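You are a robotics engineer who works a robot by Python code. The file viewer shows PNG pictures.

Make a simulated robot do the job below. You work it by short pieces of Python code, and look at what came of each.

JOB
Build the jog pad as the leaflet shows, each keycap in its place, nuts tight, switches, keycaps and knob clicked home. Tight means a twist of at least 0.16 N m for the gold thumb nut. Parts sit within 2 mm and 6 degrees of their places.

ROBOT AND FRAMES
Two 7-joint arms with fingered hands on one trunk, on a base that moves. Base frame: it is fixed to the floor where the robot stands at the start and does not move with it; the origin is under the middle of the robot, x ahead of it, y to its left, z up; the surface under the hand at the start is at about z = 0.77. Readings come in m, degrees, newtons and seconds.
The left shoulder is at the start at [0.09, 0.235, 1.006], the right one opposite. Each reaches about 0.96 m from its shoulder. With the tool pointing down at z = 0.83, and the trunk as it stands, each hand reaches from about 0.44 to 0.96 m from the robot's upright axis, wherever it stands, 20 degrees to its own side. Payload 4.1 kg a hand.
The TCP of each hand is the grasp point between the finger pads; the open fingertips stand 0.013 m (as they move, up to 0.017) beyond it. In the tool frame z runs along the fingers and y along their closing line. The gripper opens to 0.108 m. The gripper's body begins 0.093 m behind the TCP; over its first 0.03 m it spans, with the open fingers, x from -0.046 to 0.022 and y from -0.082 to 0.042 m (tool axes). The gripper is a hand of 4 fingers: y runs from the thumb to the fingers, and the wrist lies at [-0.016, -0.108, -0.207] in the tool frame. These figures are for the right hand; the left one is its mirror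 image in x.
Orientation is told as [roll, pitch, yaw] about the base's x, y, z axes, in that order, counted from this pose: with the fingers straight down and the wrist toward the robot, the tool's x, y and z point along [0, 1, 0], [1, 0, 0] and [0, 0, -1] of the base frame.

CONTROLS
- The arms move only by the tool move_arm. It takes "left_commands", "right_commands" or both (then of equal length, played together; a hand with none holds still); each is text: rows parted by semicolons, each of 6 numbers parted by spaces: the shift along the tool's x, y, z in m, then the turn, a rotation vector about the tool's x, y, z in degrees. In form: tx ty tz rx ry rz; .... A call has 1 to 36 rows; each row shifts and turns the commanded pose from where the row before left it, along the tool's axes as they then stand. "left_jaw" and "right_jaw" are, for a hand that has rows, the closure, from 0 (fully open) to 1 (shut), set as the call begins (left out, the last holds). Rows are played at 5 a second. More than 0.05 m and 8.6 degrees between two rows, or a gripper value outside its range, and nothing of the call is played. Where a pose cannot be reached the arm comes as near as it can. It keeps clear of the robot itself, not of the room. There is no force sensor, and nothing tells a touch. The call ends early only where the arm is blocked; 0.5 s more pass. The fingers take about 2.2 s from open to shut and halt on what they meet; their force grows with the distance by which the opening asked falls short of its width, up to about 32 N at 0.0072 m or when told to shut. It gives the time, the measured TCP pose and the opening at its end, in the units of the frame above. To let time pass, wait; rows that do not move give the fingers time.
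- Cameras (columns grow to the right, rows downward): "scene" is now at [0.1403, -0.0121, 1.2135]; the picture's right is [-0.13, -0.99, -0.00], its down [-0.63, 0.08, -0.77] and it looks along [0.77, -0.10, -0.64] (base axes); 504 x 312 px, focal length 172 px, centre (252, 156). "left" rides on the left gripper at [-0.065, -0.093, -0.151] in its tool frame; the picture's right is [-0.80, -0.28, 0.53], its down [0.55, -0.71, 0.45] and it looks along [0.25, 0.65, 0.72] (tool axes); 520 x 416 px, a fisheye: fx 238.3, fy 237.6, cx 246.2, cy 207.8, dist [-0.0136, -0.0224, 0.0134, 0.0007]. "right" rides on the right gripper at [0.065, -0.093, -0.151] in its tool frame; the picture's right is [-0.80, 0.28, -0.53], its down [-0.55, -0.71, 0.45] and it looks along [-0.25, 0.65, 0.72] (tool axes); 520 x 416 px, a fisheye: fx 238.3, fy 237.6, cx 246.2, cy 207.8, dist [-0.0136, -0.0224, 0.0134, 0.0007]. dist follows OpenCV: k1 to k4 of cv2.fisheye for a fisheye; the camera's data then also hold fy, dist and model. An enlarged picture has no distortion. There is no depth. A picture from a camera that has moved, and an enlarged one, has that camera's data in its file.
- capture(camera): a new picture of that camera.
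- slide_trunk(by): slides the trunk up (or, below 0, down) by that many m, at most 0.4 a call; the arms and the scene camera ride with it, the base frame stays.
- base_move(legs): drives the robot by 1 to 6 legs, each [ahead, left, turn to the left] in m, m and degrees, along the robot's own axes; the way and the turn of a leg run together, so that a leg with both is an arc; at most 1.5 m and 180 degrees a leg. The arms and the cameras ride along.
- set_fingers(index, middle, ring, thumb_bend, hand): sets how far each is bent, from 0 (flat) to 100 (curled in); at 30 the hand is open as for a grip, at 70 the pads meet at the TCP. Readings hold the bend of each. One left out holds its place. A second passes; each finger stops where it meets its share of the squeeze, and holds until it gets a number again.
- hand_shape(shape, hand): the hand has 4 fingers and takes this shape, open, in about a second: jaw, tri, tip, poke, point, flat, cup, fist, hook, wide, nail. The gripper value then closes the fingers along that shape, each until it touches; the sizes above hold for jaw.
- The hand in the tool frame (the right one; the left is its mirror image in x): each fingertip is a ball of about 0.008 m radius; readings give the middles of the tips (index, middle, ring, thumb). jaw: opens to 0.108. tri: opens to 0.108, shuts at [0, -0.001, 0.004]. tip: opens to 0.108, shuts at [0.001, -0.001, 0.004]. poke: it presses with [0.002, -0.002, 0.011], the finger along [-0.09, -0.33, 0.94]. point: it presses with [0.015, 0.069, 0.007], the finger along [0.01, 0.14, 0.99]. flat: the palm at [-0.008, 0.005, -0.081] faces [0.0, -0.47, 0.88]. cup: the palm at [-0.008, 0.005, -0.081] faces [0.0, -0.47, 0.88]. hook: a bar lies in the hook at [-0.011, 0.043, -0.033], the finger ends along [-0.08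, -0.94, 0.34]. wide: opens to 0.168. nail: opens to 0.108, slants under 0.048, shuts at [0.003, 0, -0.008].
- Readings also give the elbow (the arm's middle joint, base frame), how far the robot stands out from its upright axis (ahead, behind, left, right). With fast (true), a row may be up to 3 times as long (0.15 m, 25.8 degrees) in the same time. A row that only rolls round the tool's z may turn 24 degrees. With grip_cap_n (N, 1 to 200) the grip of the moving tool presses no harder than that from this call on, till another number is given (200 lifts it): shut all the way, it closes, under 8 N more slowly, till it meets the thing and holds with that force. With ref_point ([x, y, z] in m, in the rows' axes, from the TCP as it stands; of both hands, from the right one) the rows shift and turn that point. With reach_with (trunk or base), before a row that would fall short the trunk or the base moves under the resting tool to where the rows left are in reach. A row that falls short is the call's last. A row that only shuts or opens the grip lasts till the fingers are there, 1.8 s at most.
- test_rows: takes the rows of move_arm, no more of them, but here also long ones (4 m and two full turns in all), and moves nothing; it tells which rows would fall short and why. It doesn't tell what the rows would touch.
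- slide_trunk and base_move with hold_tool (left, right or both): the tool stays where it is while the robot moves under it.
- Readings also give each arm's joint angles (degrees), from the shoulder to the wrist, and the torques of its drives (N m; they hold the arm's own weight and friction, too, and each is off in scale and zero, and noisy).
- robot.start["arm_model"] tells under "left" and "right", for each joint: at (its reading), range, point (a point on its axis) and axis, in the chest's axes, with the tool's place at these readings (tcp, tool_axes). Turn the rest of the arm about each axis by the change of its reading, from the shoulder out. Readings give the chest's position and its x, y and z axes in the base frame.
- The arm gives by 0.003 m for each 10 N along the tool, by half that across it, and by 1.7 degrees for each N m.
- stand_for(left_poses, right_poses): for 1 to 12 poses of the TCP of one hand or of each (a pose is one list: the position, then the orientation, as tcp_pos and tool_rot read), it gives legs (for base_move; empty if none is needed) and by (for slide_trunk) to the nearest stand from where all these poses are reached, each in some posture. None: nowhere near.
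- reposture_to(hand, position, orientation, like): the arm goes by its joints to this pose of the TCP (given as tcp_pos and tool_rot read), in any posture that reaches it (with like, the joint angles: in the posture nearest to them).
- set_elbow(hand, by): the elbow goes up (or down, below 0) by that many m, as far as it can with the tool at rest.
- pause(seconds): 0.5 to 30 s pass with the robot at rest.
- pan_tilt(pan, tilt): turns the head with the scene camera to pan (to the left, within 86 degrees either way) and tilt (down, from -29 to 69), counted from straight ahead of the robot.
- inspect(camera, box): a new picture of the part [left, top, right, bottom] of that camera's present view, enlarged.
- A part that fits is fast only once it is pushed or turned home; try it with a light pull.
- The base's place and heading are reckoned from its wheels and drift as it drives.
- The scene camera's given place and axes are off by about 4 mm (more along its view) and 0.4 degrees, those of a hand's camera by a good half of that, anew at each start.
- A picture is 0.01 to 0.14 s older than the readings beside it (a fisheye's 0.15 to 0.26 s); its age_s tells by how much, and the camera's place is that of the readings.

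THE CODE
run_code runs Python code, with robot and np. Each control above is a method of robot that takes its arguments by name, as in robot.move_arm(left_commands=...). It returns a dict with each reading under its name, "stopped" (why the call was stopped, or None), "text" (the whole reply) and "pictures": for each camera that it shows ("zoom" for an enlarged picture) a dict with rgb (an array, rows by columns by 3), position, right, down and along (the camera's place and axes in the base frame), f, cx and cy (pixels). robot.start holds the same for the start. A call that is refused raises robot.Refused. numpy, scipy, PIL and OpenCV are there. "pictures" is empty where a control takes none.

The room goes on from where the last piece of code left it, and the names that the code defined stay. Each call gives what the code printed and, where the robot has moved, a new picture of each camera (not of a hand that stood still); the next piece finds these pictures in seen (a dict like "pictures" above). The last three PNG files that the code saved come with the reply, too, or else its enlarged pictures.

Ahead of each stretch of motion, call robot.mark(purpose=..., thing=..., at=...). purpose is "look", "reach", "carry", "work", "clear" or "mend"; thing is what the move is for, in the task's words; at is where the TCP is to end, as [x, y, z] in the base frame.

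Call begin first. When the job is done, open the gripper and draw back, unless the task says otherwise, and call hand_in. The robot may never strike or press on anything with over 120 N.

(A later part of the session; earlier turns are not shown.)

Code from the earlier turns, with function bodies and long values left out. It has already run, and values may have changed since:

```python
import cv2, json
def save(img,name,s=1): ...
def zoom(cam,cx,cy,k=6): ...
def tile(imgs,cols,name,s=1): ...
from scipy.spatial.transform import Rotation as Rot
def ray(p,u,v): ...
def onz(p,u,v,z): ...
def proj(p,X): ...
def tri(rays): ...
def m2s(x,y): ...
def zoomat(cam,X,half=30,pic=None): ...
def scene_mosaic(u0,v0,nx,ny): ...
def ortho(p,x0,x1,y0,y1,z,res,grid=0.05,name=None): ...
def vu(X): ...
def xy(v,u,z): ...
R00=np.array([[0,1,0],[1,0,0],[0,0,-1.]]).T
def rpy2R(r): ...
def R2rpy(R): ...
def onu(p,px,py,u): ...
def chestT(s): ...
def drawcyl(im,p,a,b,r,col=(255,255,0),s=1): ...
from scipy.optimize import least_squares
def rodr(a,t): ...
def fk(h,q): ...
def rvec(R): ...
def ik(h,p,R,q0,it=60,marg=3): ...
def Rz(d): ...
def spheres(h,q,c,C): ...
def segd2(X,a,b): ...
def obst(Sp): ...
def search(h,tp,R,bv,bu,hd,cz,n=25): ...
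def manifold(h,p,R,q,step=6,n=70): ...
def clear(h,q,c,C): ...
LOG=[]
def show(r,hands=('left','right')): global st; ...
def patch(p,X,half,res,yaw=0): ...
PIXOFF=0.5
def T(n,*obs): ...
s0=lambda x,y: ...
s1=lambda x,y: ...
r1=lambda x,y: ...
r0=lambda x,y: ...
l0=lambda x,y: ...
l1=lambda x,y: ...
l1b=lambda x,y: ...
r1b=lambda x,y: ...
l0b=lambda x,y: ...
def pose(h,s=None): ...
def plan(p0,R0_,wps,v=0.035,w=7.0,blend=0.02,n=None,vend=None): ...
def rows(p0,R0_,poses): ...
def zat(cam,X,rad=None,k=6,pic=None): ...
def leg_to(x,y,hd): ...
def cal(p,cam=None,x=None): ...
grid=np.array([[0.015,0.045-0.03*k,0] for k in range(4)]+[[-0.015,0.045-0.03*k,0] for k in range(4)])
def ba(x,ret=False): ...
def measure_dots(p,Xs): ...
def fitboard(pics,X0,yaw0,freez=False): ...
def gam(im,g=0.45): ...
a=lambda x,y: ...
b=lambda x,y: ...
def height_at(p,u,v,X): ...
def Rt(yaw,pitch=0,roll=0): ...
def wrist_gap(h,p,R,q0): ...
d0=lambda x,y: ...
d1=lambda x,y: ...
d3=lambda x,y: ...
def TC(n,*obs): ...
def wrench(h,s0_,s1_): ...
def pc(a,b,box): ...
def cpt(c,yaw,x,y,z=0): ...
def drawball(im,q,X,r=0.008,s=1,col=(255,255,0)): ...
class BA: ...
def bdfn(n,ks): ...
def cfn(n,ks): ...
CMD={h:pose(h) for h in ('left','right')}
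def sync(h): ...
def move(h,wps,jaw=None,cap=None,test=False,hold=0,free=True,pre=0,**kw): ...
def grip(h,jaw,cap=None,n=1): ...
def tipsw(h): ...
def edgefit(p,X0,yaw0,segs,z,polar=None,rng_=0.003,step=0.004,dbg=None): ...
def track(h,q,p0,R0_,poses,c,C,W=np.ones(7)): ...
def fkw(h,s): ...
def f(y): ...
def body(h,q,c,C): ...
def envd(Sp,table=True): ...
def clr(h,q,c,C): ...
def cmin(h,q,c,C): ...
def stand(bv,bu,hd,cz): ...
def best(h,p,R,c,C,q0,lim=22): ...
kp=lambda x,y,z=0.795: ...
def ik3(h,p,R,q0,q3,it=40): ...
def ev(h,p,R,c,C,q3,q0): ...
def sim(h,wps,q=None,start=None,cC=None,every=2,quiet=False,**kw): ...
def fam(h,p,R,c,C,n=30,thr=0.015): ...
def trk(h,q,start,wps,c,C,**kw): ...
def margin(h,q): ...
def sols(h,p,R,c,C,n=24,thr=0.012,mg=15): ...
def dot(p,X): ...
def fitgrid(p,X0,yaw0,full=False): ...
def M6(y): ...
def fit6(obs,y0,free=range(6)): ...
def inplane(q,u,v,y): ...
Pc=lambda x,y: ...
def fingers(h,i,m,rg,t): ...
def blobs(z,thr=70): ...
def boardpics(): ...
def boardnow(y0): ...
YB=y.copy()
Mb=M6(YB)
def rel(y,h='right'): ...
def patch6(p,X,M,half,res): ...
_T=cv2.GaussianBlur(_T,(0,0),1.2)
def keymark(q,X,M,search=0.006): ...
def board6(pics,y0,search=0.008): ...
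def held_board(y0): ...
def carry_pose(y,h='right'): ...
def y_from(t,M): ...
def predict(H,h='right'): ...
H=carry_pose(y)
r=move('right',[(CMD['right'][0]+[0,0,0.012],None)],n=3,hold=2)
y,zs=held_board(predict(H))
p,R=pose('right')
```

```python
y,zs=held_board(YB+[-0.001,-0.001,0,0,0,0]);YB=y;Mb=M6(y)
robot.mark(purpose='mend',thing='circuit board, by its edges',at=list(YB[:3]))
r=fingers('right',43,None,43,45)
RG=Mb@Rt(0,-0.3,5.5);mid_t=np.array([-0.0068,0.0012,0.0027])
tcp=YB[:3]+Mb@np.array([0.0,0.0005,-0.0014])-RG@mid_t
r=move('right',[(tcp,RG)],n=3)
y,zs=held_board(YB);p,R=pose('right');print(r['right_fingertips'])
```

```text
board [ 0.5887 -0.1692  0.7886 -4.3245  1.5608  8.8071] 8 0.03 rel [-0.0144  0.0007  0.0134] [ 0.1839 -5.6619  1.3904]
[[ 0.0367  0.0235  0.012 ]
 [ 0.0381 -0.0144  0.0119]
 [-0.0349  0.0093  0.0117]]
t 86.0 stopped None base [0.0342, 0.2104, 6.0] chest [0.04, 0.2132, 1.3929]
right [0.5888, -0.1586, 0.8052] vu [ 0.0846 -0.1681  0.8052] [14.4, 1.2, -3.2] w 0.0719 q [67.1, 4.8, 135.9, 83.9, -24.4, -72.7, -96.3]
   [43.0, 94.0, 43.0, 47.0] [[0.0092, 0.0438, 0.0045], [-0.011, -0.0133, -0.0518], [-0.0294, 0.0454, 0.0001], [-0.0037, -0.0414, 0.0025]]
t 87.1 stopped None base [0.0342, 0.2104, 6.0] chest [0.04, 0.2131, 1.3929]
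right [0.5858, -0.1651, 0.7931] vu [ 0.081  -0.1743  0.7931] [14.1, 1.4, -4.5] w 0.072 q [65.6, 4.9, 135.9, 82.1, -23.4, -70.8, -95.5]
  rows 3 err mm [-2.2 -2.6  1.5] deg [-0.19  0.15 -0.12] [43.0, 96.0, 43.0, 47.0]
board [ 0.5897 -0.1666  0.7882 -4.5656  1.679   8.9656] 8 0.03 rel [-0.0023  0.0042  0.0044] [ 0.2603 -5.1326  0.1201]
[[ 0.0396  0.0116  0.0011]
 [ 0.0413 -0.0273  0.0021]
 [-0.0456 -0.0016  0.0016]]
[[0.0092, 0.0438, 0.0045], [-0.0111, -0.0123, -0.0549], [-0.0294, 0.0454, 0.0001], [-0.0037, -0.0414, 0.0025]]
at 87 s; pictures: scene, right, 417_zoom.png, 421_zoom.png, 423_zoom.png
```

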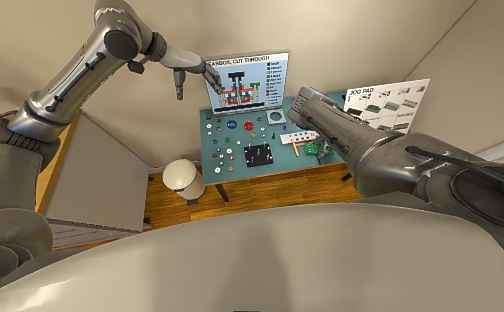

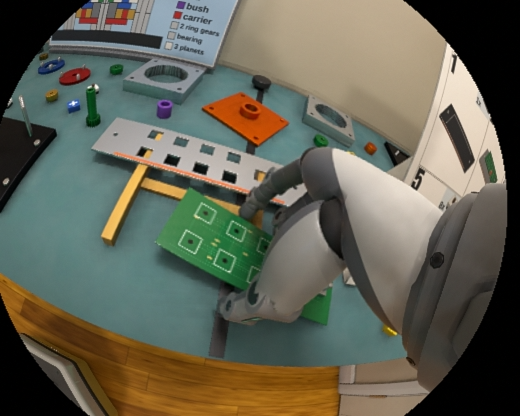

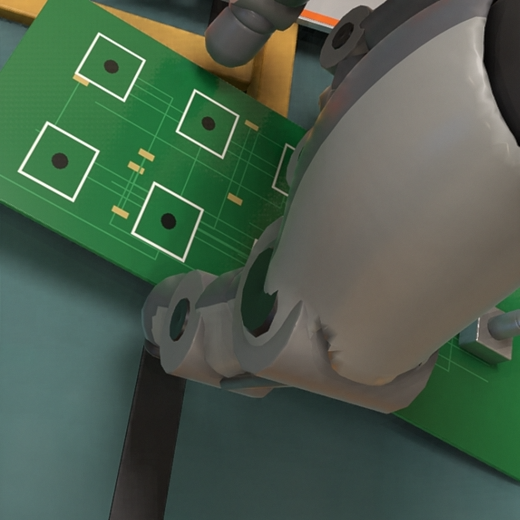

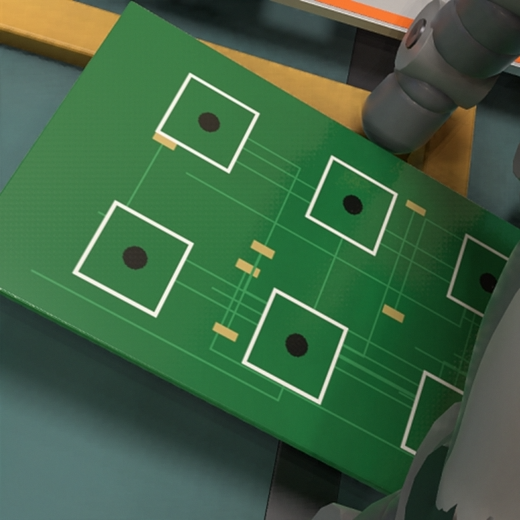

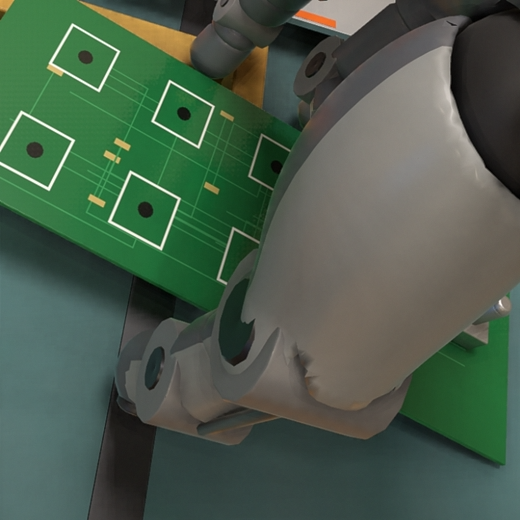

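```python
import inspect as _i
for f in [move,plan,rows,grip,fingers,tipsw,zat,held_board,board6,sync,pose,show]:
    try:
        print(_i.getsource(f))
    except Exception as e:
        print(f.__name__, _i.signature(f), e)
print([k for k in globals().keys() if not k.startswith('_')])
r=robot.capture(camera='right'); r2=robot.capture(camera='left'); r3=robot.capture(camera='scene')
tile([r['pictures']['right']['rgb'],r2['pictures']['left']['rgb'],r3['pictures']['scene']['rgb']],2,'a.png',1.5)
```

```text
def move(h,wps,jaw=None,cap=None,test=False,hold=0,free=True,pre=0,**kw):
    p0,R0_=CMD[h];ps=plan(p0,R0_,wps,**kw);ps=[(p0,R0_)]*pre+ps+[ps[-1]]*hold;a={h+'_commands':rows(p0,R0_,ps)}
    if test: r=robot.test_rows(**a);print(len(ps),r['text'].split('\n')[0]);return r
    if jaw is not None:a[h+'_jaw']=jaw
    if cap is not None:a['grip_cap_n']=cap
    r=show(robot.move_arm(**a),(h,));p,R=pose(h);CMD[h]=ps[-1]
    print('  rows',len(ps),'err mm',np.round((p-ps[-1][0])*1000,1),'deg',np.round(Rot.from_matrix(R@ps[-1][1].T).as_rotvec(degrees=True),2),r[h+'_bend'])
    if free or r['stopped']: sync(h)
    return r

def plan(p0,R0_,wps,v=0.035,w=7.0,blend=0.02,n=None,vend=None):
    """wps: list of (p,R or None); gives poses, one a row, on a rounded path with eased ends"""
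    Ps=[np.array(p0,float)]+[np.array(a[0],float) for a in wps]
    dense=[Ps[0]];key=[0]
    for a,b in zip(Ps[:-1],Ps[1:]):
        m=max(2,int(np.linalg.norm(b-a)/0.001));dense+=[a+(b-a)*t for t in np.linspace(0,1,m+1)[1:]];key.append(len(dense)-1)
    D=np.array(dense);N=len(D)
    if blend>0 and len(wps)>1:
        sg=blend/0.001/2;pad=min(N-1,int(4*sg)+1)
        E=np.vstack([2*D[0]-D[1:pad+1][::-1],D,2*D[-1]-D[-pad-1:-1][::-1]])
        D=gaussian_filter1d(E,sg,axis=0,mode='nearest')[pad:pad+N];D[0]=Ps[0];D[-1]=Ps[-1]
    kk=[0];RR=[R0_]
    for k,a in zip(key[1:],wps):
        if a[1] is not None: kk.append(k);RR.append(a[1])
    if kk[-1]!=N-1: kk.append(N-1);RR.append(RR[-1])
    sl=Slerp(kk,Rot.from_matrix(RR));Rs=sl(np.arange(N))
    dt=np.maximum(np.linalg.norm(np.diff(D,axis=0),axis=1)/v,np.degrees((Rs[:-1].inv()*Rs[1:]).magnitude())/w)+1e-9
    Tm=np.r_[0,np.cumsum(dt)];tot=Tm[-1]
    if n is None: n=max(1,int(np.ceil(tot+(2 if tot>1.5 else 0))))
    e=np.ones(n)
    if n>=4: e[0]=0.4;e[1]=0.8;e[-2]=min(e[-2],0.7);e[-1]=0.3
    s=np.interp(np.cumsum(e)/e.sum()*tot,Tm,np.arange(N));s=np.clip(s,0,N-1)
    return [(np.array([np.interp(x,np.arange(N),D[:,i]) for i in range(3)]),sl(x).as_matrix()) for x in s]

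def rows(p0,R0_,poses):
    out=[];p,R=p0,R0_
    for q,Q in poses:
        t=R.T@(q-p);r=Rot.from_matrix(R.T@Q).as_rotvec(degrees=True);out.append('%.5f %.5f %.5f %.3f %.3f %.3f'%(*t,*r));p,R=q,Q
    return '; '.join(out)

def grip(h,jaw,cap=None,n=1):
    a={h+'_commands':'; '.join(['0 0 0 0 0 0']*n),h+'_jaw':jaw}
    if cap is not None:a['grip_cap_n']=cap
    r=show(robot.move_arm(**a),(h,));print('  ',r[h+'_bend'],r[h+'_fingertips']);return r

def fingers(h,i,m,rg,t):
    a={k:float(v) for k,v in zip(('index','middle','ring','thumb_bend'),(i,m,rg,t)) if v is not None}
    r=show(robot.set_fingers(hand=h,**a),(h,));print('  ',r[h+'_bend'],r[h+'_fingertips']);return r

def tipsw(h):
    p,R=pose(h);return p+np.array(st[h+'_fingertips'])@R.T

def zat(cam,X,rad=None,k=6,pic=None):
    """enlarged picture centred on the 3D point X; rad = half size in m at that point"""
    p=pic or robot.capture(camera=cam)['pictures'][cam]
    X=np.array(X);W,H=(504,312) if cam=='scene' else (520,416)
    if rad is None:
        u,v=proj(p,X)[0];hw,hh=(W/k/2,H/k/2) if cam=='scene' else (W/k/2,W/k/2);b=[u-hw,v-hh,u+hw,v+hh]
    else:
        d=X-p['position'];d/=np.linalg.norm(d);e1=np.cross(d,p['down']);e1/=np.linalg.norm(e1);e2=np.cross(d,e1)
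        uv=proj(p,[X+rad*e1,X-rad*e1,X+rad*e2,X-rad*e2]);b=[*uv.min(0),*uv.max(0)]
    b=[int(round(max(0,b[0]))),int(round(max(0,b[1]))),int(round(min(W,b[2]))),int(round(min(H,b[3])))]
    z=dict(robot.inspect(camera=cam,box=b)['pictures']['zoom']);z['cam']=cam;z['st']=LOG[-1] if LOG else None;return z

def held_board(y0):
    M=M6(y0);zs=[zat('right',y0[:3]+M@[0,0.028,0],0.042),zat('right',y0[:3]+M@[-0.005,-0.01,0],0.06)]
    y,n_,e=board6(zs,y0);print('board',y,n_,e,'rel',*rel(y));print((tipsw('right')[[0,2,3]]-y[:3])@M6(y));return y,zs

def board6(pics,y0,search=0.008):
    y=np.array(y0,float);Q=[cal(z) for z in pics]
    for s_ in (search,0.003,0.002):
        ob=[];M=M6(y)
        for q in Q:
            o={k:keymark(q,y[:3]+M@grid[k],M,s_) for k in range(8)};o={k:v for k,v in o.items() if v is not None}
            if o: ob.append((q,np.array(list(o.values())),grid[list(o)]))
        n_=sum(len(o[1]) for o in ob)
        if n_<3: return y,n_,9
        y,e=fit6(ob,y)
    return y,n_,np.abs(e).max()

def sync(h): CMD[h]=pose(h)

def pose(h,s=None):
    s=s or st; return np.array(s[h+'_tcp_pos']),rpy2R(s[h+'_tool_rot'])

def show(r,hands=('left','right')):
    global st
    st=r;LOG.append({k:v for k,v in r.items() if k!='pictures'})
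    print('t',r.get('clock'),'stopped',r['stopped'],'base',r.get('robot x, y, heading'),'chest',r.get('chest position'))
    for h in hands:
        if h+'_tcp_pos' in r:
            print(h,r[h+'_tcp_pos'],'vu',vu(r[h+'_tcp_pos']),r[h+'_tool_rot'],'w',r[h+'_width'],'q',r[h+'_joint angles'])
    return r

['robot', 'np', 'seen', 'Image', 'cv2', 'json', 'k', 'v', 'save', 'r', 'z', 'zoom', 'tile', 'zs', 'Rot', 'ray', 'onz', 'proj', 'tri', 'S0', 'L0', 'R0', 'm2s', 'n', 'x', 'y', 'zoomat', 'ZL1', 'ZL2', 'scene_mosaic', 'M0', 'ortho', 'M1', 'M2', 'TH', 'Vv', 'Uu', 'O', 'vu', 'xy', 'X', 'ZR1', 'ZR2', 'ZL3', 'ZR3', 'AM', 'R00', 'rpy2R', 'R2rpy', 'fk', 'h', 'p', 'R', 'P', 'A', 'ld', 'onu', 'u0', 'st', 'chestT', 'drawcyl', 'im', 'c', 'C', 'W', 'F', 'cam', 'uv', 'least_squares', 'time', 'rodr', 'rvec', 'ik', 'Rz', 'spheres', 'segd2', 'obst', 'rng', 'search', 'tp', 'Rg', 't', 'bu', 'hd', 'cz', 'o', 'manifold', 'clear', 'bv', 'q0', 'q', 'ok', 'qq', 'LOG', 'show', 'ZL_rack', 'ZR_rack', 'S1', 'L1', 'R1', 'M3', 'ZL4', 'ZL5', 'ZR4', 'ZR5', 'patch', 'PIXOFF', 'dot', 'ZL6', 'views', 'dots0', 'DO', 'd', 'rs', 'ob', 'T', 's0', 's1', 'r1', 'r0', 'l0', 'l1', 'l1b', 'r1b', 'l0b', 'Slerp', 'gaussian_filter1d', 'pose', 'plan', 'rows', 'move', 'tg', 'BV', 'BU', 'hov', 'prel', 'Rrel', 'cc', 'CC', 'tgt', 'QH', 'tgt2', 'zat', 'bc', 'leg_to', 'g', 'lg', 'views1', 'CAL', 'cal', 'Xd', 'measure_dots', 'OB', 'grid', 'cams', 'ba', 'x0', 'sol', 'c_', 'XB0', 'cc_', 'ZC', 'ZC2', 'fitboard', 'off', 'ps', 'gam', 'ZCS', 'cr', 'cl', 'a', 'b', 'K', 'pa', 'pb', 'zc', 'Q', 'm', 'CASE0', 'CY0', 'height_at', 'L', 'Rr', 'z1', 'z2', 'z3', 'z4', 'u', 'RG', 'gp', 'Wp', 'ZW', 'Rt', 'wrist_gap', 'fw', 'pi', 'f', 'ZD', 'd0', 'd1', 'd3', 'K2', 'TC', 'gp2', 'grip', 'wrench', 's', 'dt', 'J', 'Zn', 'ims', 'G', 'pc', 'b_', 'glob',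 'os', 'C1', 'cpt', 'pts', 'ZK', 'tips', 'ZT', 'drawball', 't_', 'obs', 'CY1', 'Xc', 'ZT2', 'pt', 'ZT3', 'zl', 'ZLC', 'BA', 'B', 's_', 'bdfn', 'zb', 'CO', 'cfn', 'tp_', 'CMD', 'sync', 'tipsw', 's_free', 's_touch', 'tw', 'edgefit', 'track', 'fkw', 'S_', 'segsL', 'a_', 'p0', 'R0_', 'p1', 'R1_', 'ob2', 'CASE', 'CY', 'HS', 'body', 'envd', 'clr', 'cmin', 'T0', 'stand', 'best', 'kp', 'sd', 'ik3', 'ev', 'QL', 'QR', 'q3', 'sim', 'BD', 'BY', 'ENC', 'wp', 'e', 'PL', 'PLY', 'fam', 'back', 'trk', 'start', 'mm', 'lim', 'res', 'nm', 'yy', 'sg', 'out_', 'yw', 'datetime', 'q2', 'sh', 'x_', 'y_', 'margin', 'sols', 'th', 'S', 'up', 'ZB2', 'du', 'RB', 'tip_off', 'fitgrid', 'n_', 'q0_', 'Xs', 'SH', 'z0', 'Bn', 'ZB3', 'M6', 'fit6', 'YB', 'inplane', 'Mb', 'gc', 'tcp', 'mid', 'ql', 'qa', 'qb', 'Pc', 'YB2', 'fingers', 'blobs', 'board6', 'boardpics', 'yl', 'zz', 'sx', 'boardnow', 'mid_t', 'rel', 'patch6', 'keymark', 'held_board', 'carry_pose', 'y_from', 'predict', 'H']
at 87 s; pictures: a.png
```

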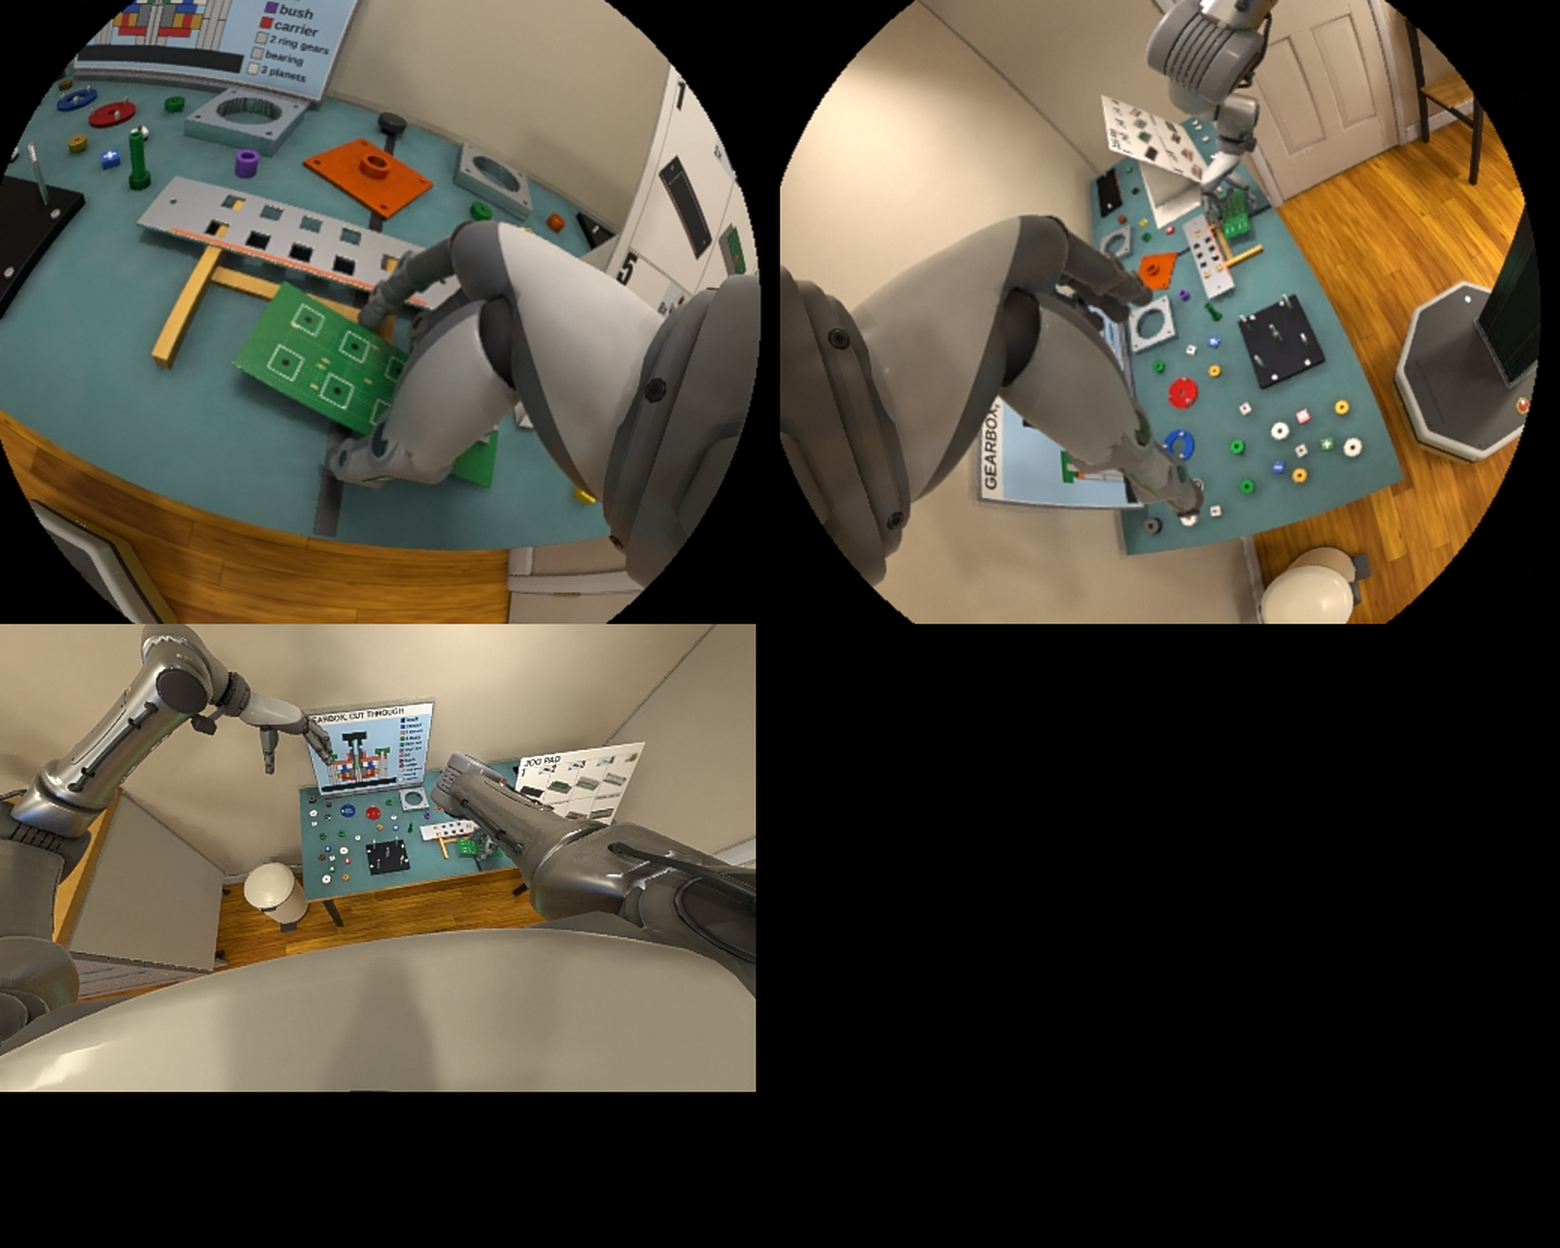

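```python
print(len(LOG)); print([k for k in LOG[-1].keys()])
for i,l in enumerate(LOG):
    if 'right_bend' in l:
        print(i,l.get('clock'),l['right_bend'],l['right_fingertips'],l['right_width'],l.get('right_shape',''))
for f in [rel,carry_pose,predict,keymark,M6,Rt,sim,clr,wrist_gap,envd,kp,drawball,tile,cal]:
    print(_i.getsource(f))
save(r['pictures']['right']['rgb'],'a.png') if False else tile([r['pictures']['right']['rgb']],1,'a.png',0.3)
```

```text
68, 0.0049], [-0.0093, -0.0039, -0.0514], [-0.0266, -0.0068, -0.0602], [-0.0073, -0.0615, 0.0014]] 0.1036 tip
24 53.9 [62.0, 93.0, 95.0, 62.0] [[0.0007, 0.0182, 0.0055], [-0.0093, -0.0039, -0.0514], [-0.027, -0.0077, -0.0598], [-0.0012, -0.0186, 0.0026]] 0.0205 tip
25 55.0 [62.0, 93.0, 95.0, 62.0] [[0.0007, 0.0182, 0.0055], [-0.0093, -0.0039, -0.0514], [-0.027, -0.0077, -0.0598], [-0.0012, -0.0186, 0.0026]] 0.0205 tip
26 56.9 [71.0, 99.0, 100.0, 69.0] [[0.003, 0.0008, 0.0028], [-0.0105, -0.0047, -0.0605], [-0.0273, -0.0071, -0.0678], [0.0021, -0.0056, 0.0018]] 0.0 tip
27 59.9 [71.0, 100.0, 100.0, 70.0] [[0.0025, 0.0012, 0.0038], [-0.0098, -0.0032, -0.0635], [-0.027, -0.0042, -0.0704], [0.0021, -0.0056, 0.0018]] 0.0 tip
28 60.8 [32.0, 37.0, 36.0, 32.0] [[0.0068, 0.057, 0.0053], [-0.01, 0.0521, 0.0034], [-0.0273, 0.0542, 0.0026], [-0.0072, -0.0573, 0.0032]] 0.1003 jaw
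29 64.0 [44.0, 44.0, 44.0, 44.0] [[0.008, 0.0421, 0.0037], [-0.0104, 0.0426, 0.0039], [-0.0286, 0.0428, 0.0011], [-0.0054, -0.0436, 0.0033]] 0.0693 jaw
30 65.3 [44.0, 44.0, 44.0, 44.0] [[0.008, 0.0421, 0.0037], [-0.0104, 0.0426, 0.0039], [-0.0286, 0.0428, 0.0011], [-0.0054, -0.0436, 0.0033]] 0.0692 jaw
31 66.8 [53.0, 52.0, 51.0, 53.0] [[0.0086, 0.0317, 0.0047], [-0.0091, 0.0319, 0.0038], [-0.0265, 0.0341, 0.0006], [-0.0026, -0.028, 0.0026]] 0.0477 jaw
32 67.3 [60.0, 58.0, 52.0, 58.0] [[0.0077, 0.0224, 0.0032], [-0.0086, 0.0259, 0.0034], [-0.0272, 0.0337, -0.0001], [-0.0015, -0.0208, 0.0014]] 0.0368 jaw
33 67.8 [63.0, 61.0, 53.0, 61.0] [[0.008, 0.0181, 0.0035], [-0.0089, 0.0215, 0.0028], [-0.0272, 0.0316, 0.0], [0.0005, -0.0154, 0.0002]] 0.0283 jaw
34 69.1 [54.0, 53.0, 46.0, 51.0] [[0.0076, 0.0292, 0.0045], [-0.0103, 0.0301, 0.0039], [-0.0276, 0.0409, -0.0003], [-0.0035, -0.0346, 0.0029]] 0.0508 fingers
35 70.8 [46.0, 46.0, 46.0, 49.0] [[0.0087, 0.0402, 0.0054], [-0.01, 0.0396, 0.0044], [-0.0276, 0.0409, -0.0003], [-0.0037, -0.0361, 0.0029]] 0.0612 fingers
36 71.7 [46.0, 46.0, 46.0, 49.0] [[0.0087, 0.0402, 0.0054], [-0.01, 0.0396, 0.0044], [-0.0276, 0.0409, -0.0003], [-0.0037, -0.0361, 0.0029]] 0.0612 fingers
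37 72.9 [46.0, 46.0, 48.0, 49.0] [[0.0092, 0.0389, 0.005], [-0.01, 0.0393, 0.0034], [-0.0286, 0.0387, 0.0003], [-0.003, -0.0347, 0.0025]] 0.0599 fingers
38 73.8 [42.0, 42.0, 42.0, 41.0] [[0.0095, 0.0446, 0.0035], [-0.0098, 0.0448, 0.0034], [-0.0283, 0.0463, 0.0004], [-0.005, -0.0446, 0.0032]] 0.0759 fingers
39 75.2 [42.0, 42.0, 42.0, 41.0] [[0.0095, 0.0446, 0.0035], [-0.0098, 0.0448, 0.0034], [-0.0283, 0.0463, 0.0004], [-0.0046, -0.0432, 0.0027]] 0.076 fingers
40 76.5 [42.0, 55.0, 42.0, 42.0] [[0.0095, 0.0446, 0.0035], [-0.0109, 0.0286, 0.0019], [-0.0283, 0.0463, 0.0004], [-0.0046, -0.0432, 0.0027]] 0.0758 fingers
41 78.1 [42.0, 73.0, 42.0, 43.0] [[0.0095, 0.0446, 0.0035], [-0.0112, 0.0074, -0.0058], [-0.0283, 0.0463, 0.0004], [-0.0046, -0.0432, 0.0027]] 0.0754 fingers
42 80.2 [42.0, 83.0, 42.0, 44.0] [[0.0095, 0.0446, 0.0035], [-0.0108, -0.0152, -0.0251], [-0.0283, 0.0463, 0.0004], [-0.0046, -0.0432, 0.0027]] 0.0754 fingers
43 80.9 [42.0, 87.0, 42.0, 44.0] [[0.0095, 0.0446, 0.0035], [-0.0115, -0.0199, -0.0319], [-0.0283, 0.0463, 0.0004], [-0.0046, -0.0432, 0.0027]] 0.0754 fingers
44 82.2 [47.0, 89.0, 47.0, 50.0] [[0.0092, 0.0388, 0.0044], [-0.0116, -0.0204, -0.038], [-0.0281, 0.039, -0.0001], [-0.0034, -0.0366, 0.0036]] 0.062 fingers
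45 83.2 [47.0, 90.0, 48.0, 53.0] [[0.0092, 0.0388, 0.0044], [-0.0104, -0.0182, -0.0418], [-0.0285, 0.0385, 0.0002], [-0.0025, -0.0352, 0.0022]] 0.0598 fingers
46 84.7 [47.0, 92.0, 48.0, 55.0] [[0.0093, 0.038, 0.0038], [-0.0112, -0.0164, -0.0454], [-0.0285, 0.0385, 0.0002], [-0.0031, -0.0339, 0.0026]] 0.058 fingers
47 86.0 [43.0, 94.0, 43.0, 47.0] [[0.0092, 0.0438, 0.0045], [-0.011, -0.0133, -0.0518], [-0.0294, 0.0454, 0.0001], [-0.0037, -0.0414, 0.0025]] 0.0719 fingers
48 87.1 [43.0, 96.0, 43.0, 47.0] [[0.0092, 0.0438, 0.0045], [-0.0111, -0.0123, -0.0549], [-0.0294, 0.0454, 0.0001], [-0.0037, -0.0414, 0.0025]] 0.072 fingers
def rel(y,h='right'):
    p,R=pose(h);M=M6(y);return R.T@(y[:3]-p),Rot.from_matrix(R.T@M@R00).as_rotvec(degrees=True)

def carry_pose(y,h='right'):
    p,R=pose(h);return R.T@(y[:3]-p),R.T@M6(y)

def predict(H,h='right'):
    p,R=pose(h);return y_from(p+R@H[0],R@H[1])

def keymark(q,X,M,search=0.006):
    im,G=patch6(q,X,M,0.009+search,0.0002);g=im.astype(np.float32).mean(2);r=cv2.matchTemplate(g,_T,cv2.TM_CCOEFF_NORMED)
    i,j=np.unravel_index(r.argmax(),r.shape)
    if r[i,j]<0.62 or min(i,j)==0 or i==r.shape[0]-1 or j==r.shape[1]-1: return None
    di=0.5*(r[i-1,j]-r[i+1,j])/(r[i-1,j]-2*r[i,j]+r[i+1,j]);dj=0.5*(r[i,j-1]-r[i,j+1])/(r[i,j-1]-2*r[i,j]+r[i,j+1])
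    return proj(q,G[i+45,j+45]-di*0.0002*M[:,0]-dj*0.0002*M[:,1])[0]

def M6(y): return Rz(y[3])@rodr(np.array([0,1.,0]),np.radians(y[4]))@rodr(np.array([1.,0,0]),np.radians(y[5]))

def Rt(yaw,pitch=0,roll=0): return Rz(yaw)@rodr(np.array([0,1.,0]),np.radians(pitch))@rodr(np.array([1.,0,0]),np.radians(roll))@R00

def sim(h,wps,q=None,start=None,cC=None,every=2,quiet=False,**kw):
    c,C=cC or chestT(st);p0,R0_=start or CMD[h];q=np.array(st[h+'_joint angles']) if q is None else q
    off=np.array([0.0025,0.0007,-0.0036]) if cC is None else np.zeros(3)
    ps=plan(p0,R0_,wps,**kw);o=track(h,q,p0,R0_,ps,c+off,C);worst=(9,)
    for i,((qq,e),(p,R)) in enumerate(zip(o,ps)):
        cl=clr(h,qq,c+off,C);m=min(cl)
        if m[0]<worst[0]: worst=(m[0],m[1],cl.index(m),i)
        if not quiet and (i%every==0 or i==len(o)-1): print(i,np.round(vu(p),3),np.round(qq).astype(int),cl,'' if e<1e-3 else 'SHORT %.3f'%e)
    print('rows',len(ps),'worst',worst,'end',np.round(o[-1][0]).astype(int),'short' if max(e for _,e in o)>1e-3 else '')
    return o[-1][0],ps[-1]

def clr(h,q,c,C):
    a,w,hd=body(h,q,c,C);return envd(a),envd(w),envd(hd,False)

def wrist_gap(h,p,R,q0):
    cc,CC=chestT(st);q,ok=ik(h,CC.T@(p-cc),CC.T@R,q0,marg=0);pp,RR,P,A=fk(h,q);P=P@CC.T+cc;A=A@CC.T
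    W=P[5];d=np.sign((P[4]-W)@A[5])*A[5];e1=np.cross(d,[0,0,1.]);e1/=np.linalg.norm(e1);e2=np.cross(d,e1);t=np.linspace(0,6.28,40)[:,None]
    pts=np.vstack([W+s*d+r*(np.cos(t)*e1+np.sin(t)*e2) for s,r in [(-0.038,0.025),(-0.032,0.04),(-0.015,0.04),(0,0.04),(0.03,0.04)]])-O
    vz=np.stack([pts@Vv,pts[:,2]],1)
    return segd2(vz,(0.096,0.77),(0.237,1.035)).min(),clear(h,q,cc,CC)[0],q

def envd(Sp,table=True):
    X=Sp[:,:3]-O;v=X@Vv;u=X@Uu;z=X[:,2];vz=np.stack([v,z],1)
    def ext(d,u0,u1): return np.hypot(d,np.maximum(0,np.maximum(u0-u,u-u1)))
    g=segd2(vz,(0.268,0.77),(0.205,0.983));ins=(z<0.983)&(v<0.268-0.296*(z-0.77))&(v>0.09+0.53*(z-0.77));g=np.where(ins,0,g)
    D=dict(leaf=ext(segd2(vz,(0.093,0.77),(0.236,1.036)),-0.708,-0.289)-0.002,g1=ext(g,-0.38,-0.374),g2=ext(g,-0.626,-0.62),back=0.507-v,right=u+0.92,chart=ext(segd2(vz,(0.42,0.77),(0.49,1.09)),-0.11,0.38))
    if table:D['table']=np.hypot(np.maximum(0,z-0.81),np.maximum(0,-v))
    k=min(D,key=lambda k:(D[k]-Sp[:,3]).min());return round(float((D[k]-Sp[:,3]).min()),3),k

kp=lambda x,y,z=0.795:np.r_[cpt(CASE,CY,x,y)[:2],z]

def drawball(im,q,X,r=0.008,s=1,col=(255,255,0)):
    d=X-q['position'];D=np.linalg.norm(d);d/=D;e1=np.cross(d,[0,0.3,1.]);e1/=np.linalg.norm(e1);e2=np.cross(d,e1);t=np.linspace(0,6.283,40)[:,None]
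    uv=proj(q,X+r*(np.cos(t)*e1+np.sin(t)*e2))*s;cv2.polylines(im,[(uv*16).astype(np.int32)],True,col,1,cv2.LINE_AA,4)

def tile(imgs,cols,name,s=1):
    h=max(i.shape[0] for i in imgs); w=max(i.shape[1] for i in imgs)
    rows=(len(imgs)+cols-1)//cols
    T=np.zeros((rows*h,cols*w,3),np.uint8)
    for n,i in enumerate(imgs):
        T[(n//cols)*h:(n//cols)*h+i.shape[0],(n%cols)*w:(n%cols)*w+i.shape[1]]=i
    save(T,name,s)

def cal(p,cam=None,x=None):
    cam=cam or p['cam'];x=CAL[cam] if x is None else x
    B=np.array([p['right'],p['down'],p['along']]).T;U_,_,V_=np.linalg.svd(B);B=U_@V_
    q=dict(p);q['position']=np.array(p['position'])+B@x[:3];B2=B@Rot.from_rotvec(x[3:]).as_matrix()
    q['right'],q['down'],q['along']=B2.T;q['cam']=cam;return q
at 87 s; pictures: a.png
```

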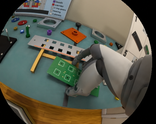

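```python
YB,zs=held_board(YB)
Mb=M6(YB)
def fit_tips(tool_pts,want,y,yaw,pos_y):
    """hand pose such that tips have depths 'want' (z in board coords); yaw rel. to board"""
    M=M6(y)
    def f(x):
        Rr_=Rt(yaw,x[0],x[1]);P=tool_pts@Rr_.T+[0,pos_y,x[2]];return (P[:,2]-want)*1000
    s=least_squares(f,[0,0,0.]);x=s.x
    return y[:3]+M@[0,pos_y,x[2]],M@Rt(yaw,x[0],x[1]),x
TP=np.array([[0.009,0.040,0.0044],[-0.028,0.0334,0.0002],[-0.0035,-0.0389,0.0028]])
pg,Rg_,x_=fit_tips(TP,np.array([-0.0012,-0.0028,-0.0026]),YB,10,0.0005)
print(pg,R2rpy(Rg_),x_)
W_=pg+TP@Rg_.T
print((W_-YB[:3])@Mb); print([vu(w) for w in W_]); print([vu(w) for w in tipsw('right')])
zl=zat('left',YB[:3],0.09); zsn=zat('scene',YB[:3],0.1)
ims=[]
for z_ in (zs[0],zs[1],zl,zsn):
    im=z_['rgb'].copy();q_=cal(z_)
    for w in W_: drawball(im,q_,w)
    for w in tipsw('right')[[0,2,3]]: drawball(im,q_,w,col=(255,0,255))
    ims.append(im)
tile(ims,2,'a.png',1.3)
```

```text
board [ 0.5898 -0.1666  0.7882 -4.565   1.6787  8.9665] 8 0.04 rel [-0.0023  0.0042  0.0044] [ 0.2602 -5.1318  0.1195]
[[ 0.0396  0.0116  0.0011]
 [ 0.0413 -0.0273  0.0021]
 [-0.0456 -0.0016  0.0016]]
[ 0.5898 -0.1663  0.7894] [17.9223 -0.6632  5.1885] [-0.776   8.8013  0.0012]
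[[ 0.0378  0.0169 -0.0012]
 [ 0.0377 -0.0209 -0.0028]
 [-0.0377 -0.0092 -0.0026]]
[array([ 0.125 , -0.1664,  0.7885]), array([ 0.118 , -0.2028,  0.781 ]), array([ 0.0459, -0.1779,  0.7853])]
[array([ 0.1258, -0.1723,  0.7899]), array([ 0.0657, -0.196 ,  0.8439]), array([ 0.1203, -0.2104,  0.7847]), array([ 0.0396, -0.1697,  0.7908])]
at 87 s; pictures: a.png
```

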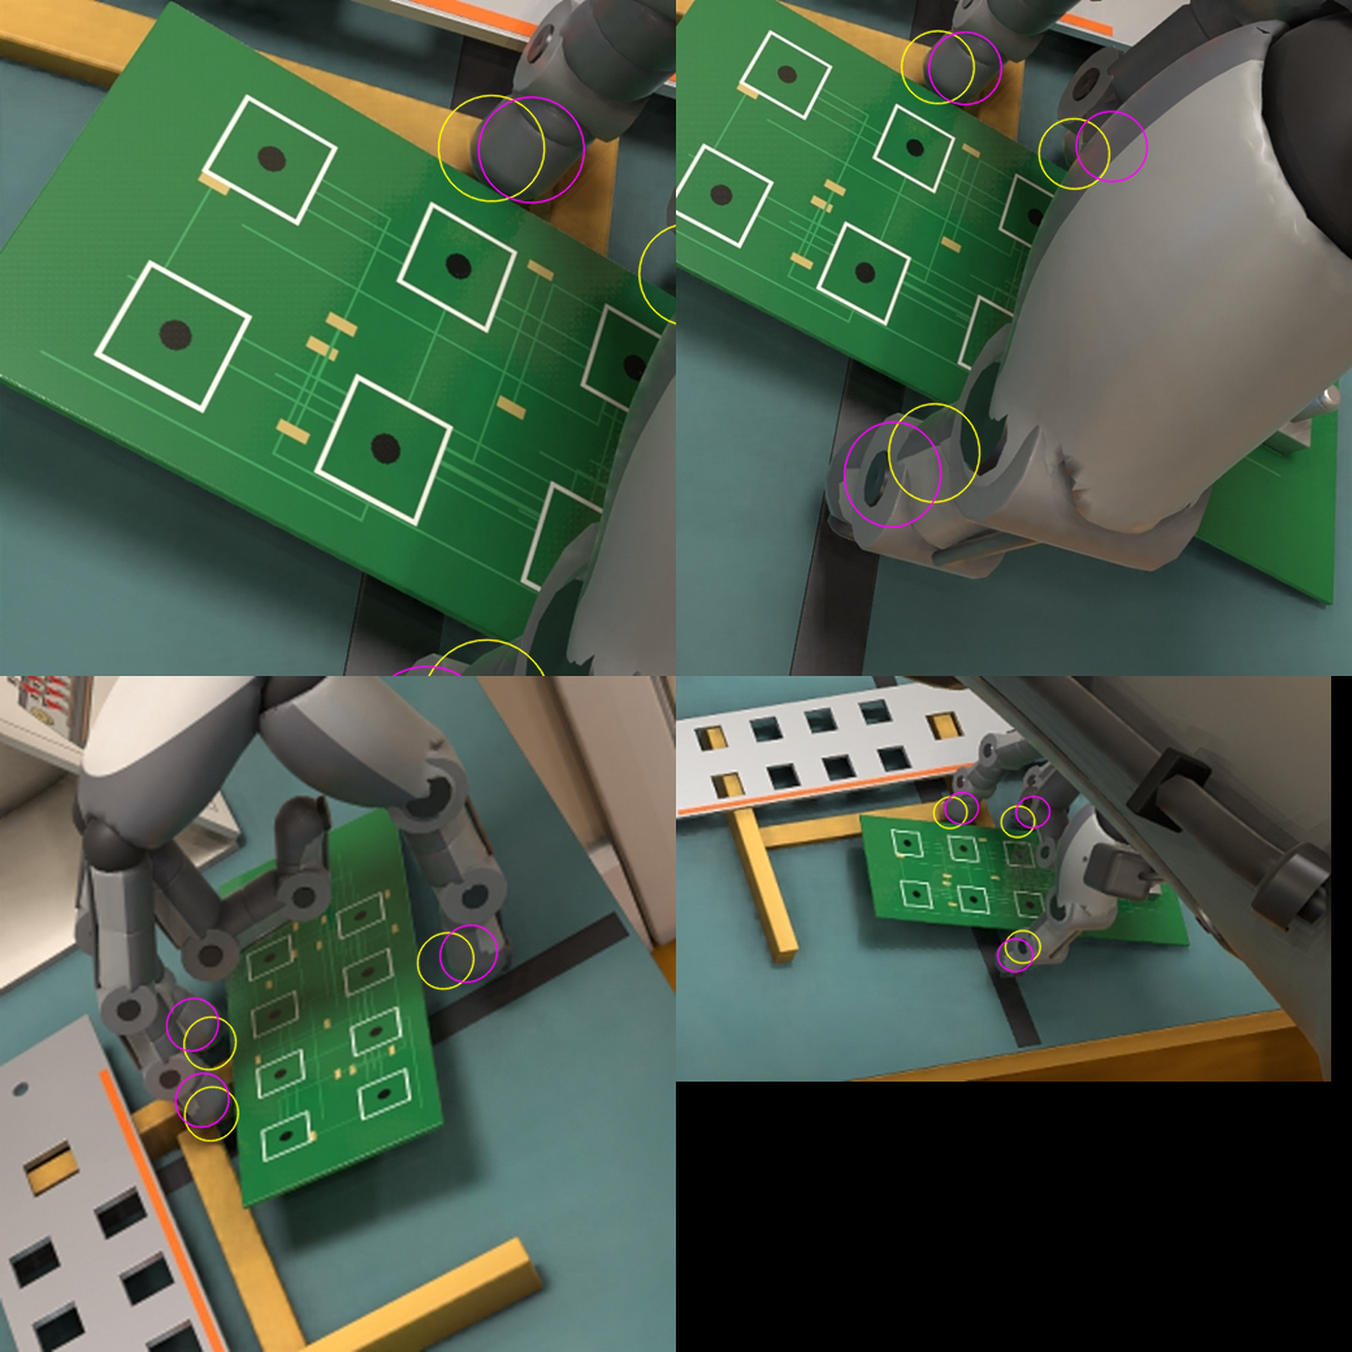

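```python
TP=np.array([[0.009,0.0385,0.0044],[-0.010,0.0385,0.0038],[-0.0032,-0.0372,0.0028]])
pg,Rg_,x_=fit_tips(TP,np.array([-0.0025,-0.0024,-0.0025]),YB,-1,-0.0238)
pg=pg-0.0006*Mb[:,0]
print(pg,R2rpy(Rg_),x_);W_=pg+TP@Rg_.T;print((W_-YB[:3])@Mb);print([vu(w) for w in W_])
robot.mark(purpose='mend',thing='green board',at=[float(x) for x in pg])
p,R=pose('right');sync('right')
move('right',[(p+[0,0,0.010],None),(pg+[0,0,0.018],Rg_)],v=0.012,blend=0.006,cap=3,free=False)
fingers('right',42,42,40,43)
zl=zat('left',YB[:3],0.09)
tile([zl['rgb']],1,'a.png',1.3)
```

```text
[ 0.5872 -0.1901  0.7855] [10.4399  0.8785 -5.7036] [-0.9676  1.5073  0.001 ]
[[ 0.0381 -0.0154 -0.0025]
 [ 0.0378 -0.0344 -0.0024]
 [-0.0378 -0.0263 -0.0025]]
[array([ 0.1194, -0.1976,  0.7822]), array([ 0.1156, -0.216 ,  0.7793]), array([ 0.0428, -0.1944,  0.7827])]
t 88.3 stopped None base [0.0342, 0.2104, 6.0] chest [0.0398, 0.2134, 1.3925]
right [0.587, -0.1884, 0.8021] vu [ 0.0798 -0.1976  0.8021] [10.5, 0.7, -5.5] w 0.072 q [66.2, 5.7, 135.0, 83.8, -23.0, -69.7, -97.1]
  rows 5 err mm [-0.2  1.7 -1.4] deg [ 0.04 -0.18  0.2 ] [43.0, 96.0, 43.0, 47.0]
t 89.6 stopped None base [0.0342, 0.2104, 6.0] chest [0.0398, 0.2134, 1.3925]
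right [0.5872, -0.1881, 0.802] vu [ 0.08   -0.1973  0.802 ] [10.5, 0.6, -5.5] w 0.0757 q [66.2, 5.7, 135.0, 83.7, -22.9, -69.7, -97.1]
   [42.0, 93.0, 40.0, 44.0] [[0.0084, 0.045, 0.0045], [-0.0114, -0.0115, -0.0487], [-0.0283, 0.0489, 0.0005], [-0.005, -0.0433, 0.0029]]
at 90 s; pictures: scene, right, a.png
```

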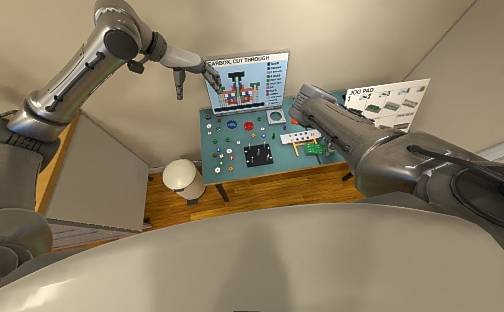

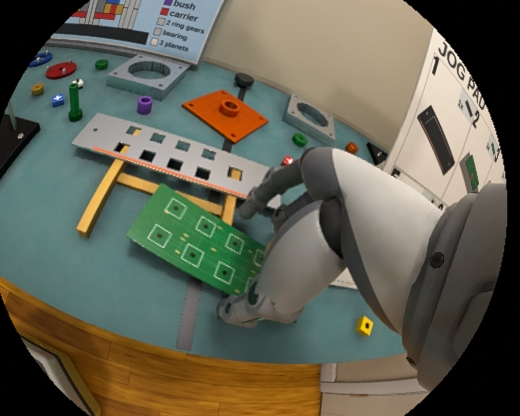

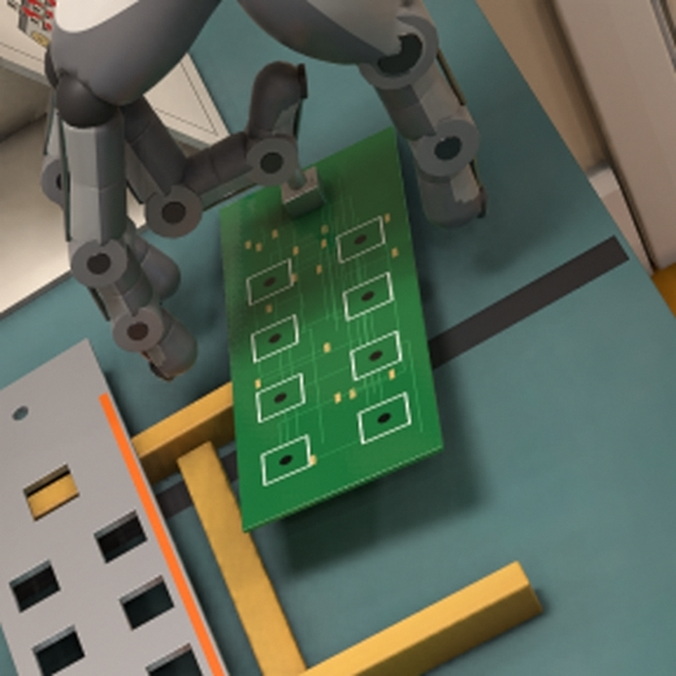

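```python
r=move('right',[(pg+[0,0,0.017],Rg_)],cap=200,hold=4,free=False)
print(r['right_fingertips'])
zl=zat('left',YB[:3],0.09)
tile([zl['rgb']],1,'a.png',1.0)
```

```text
t 91.1 stopped None base [0.0342, 0.2104, 6.0] chest [0.0398, 0.2134, 1.3925]
right [0.5876, -0.1887, 0.8009] vu [ 0.0803 -0.1979  0.8009] [10.5, 0.6, -5.5] w 0.0758 q [66.1, 5.7, 135.0, 83.6, -22.9, -69.6, -97.1]
  rows 5 err mm [ 0.4  1.4 -1.6] deg [ 0.03 -0.28  0.2 ] [42.0, 57.0, 40.0, 43.0]
[[0.0084, 0.045, 0.0045], [-0.0098, 0.0304, -0.0037], [-0.0283, 0.0489, 0.0005], [-0.0047, -0.0451, 0.0029]]
at 91 s; pictures: scene, a.png
```

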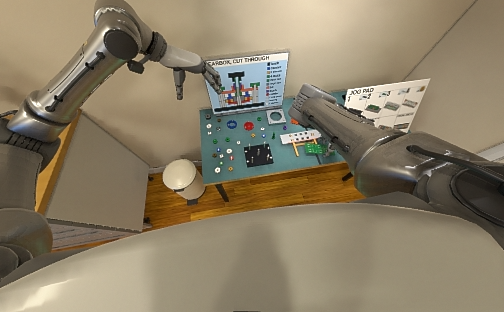

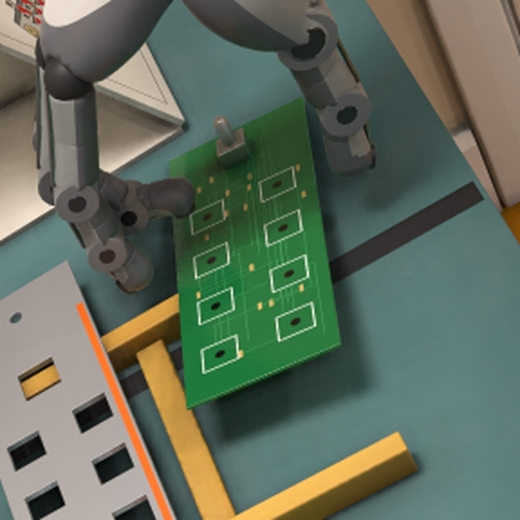

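```python
def hb(y0,h='right'):
    M=M6(y0);zs=[zat(h,y0[:3]+M@[0,0.028,0],0.042),zat(h,y0[:3]+M@[-0.005,-0.0,0],0.06)]
    y,n_,e=board6(zs,y0);print('board',y,n_,e,'rel',*rel(y));print((tipsw(h)-y[:3])@M6(y));return y,zs
YB,zs=hb(YB);Mb=M6(YB)
pg,Rg_,x_=fit_tips(TP,np.array([-0.0025,-0.0024,-0.0025]),YB,-1,-0.0238);pg=pg-0.0006*Mb[:,0]
p,R=pose('right');pc_,Rc_=CMD['right']
print('target',pg,R2rpy(Rg_),'delta',pg-p)
move('right',[(pg+(pc_-p)*[1,1,0.3],Rg_@R.T@Rc_)],v=0.006,pre=2,free=False)
YB,zs=hb(YB);Mb=M6(YB)
zl=zat('left',YB[:3]-0.02*Mb[:,1],0.07)
tile([zl['rgb'],zs[1]['rgb']],2,'a.png',1.3)
```

```text
board [ 0.5891 -0.1672  0.7891 -4.2812  1.4895  8.7939] 11 0.01 rel [ 0.019  -0.0005  0.0155] [ 1.0812 -1.7282 -1.0524]
[[ 0.0451 -0.0118  0.0115]
 [ 0.03   -0.03    0.0189]
 [ 0.0482 -0.0487  0.0145]
 [-0.0453 -0.0233  0.0111]]
target [ 0.5866 -0.1908  0.7865] [10.2712  0.6859 -5.4173] delta [-0.001  -0.0021 -0.0144]
t 92.9 stopped None base [0.0342, 0.2104, 6.0] chest [0.0397, 0.2136, 1.3925]
right [0.5867, -0.1903, 0.787] vu [ 0.0793 -0.1994  0.787 ] [10.1, 0.8, -5.4] w 0.0758 q [64.3, 5.7, 134.6, 80.9, -21.9, -68.0, -96.9]
  rows 7 err mm [0.5 1.9 0. ] deg [-0.13 -0.15  0.22] [42.0, 42.0, 40.0, 42.0]
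board [ 0.5877 -0.1671  0.789  -4.2952  1.4936  8.7761] 11 0.02 rel [ 0.0232 -0.0013  0.0021] [ 0.8654 -1.346  -0.9759]
[[ 0.046  -0.0155 -0.002 ]
 [ 0.0466 -0.0342 -0.0019]
 [ 0.0492 -0.0524  0.0012]
 [-0.0443 -0.0271 -0.0021]]
at 93 s; pictures: scene, right, a.png
```

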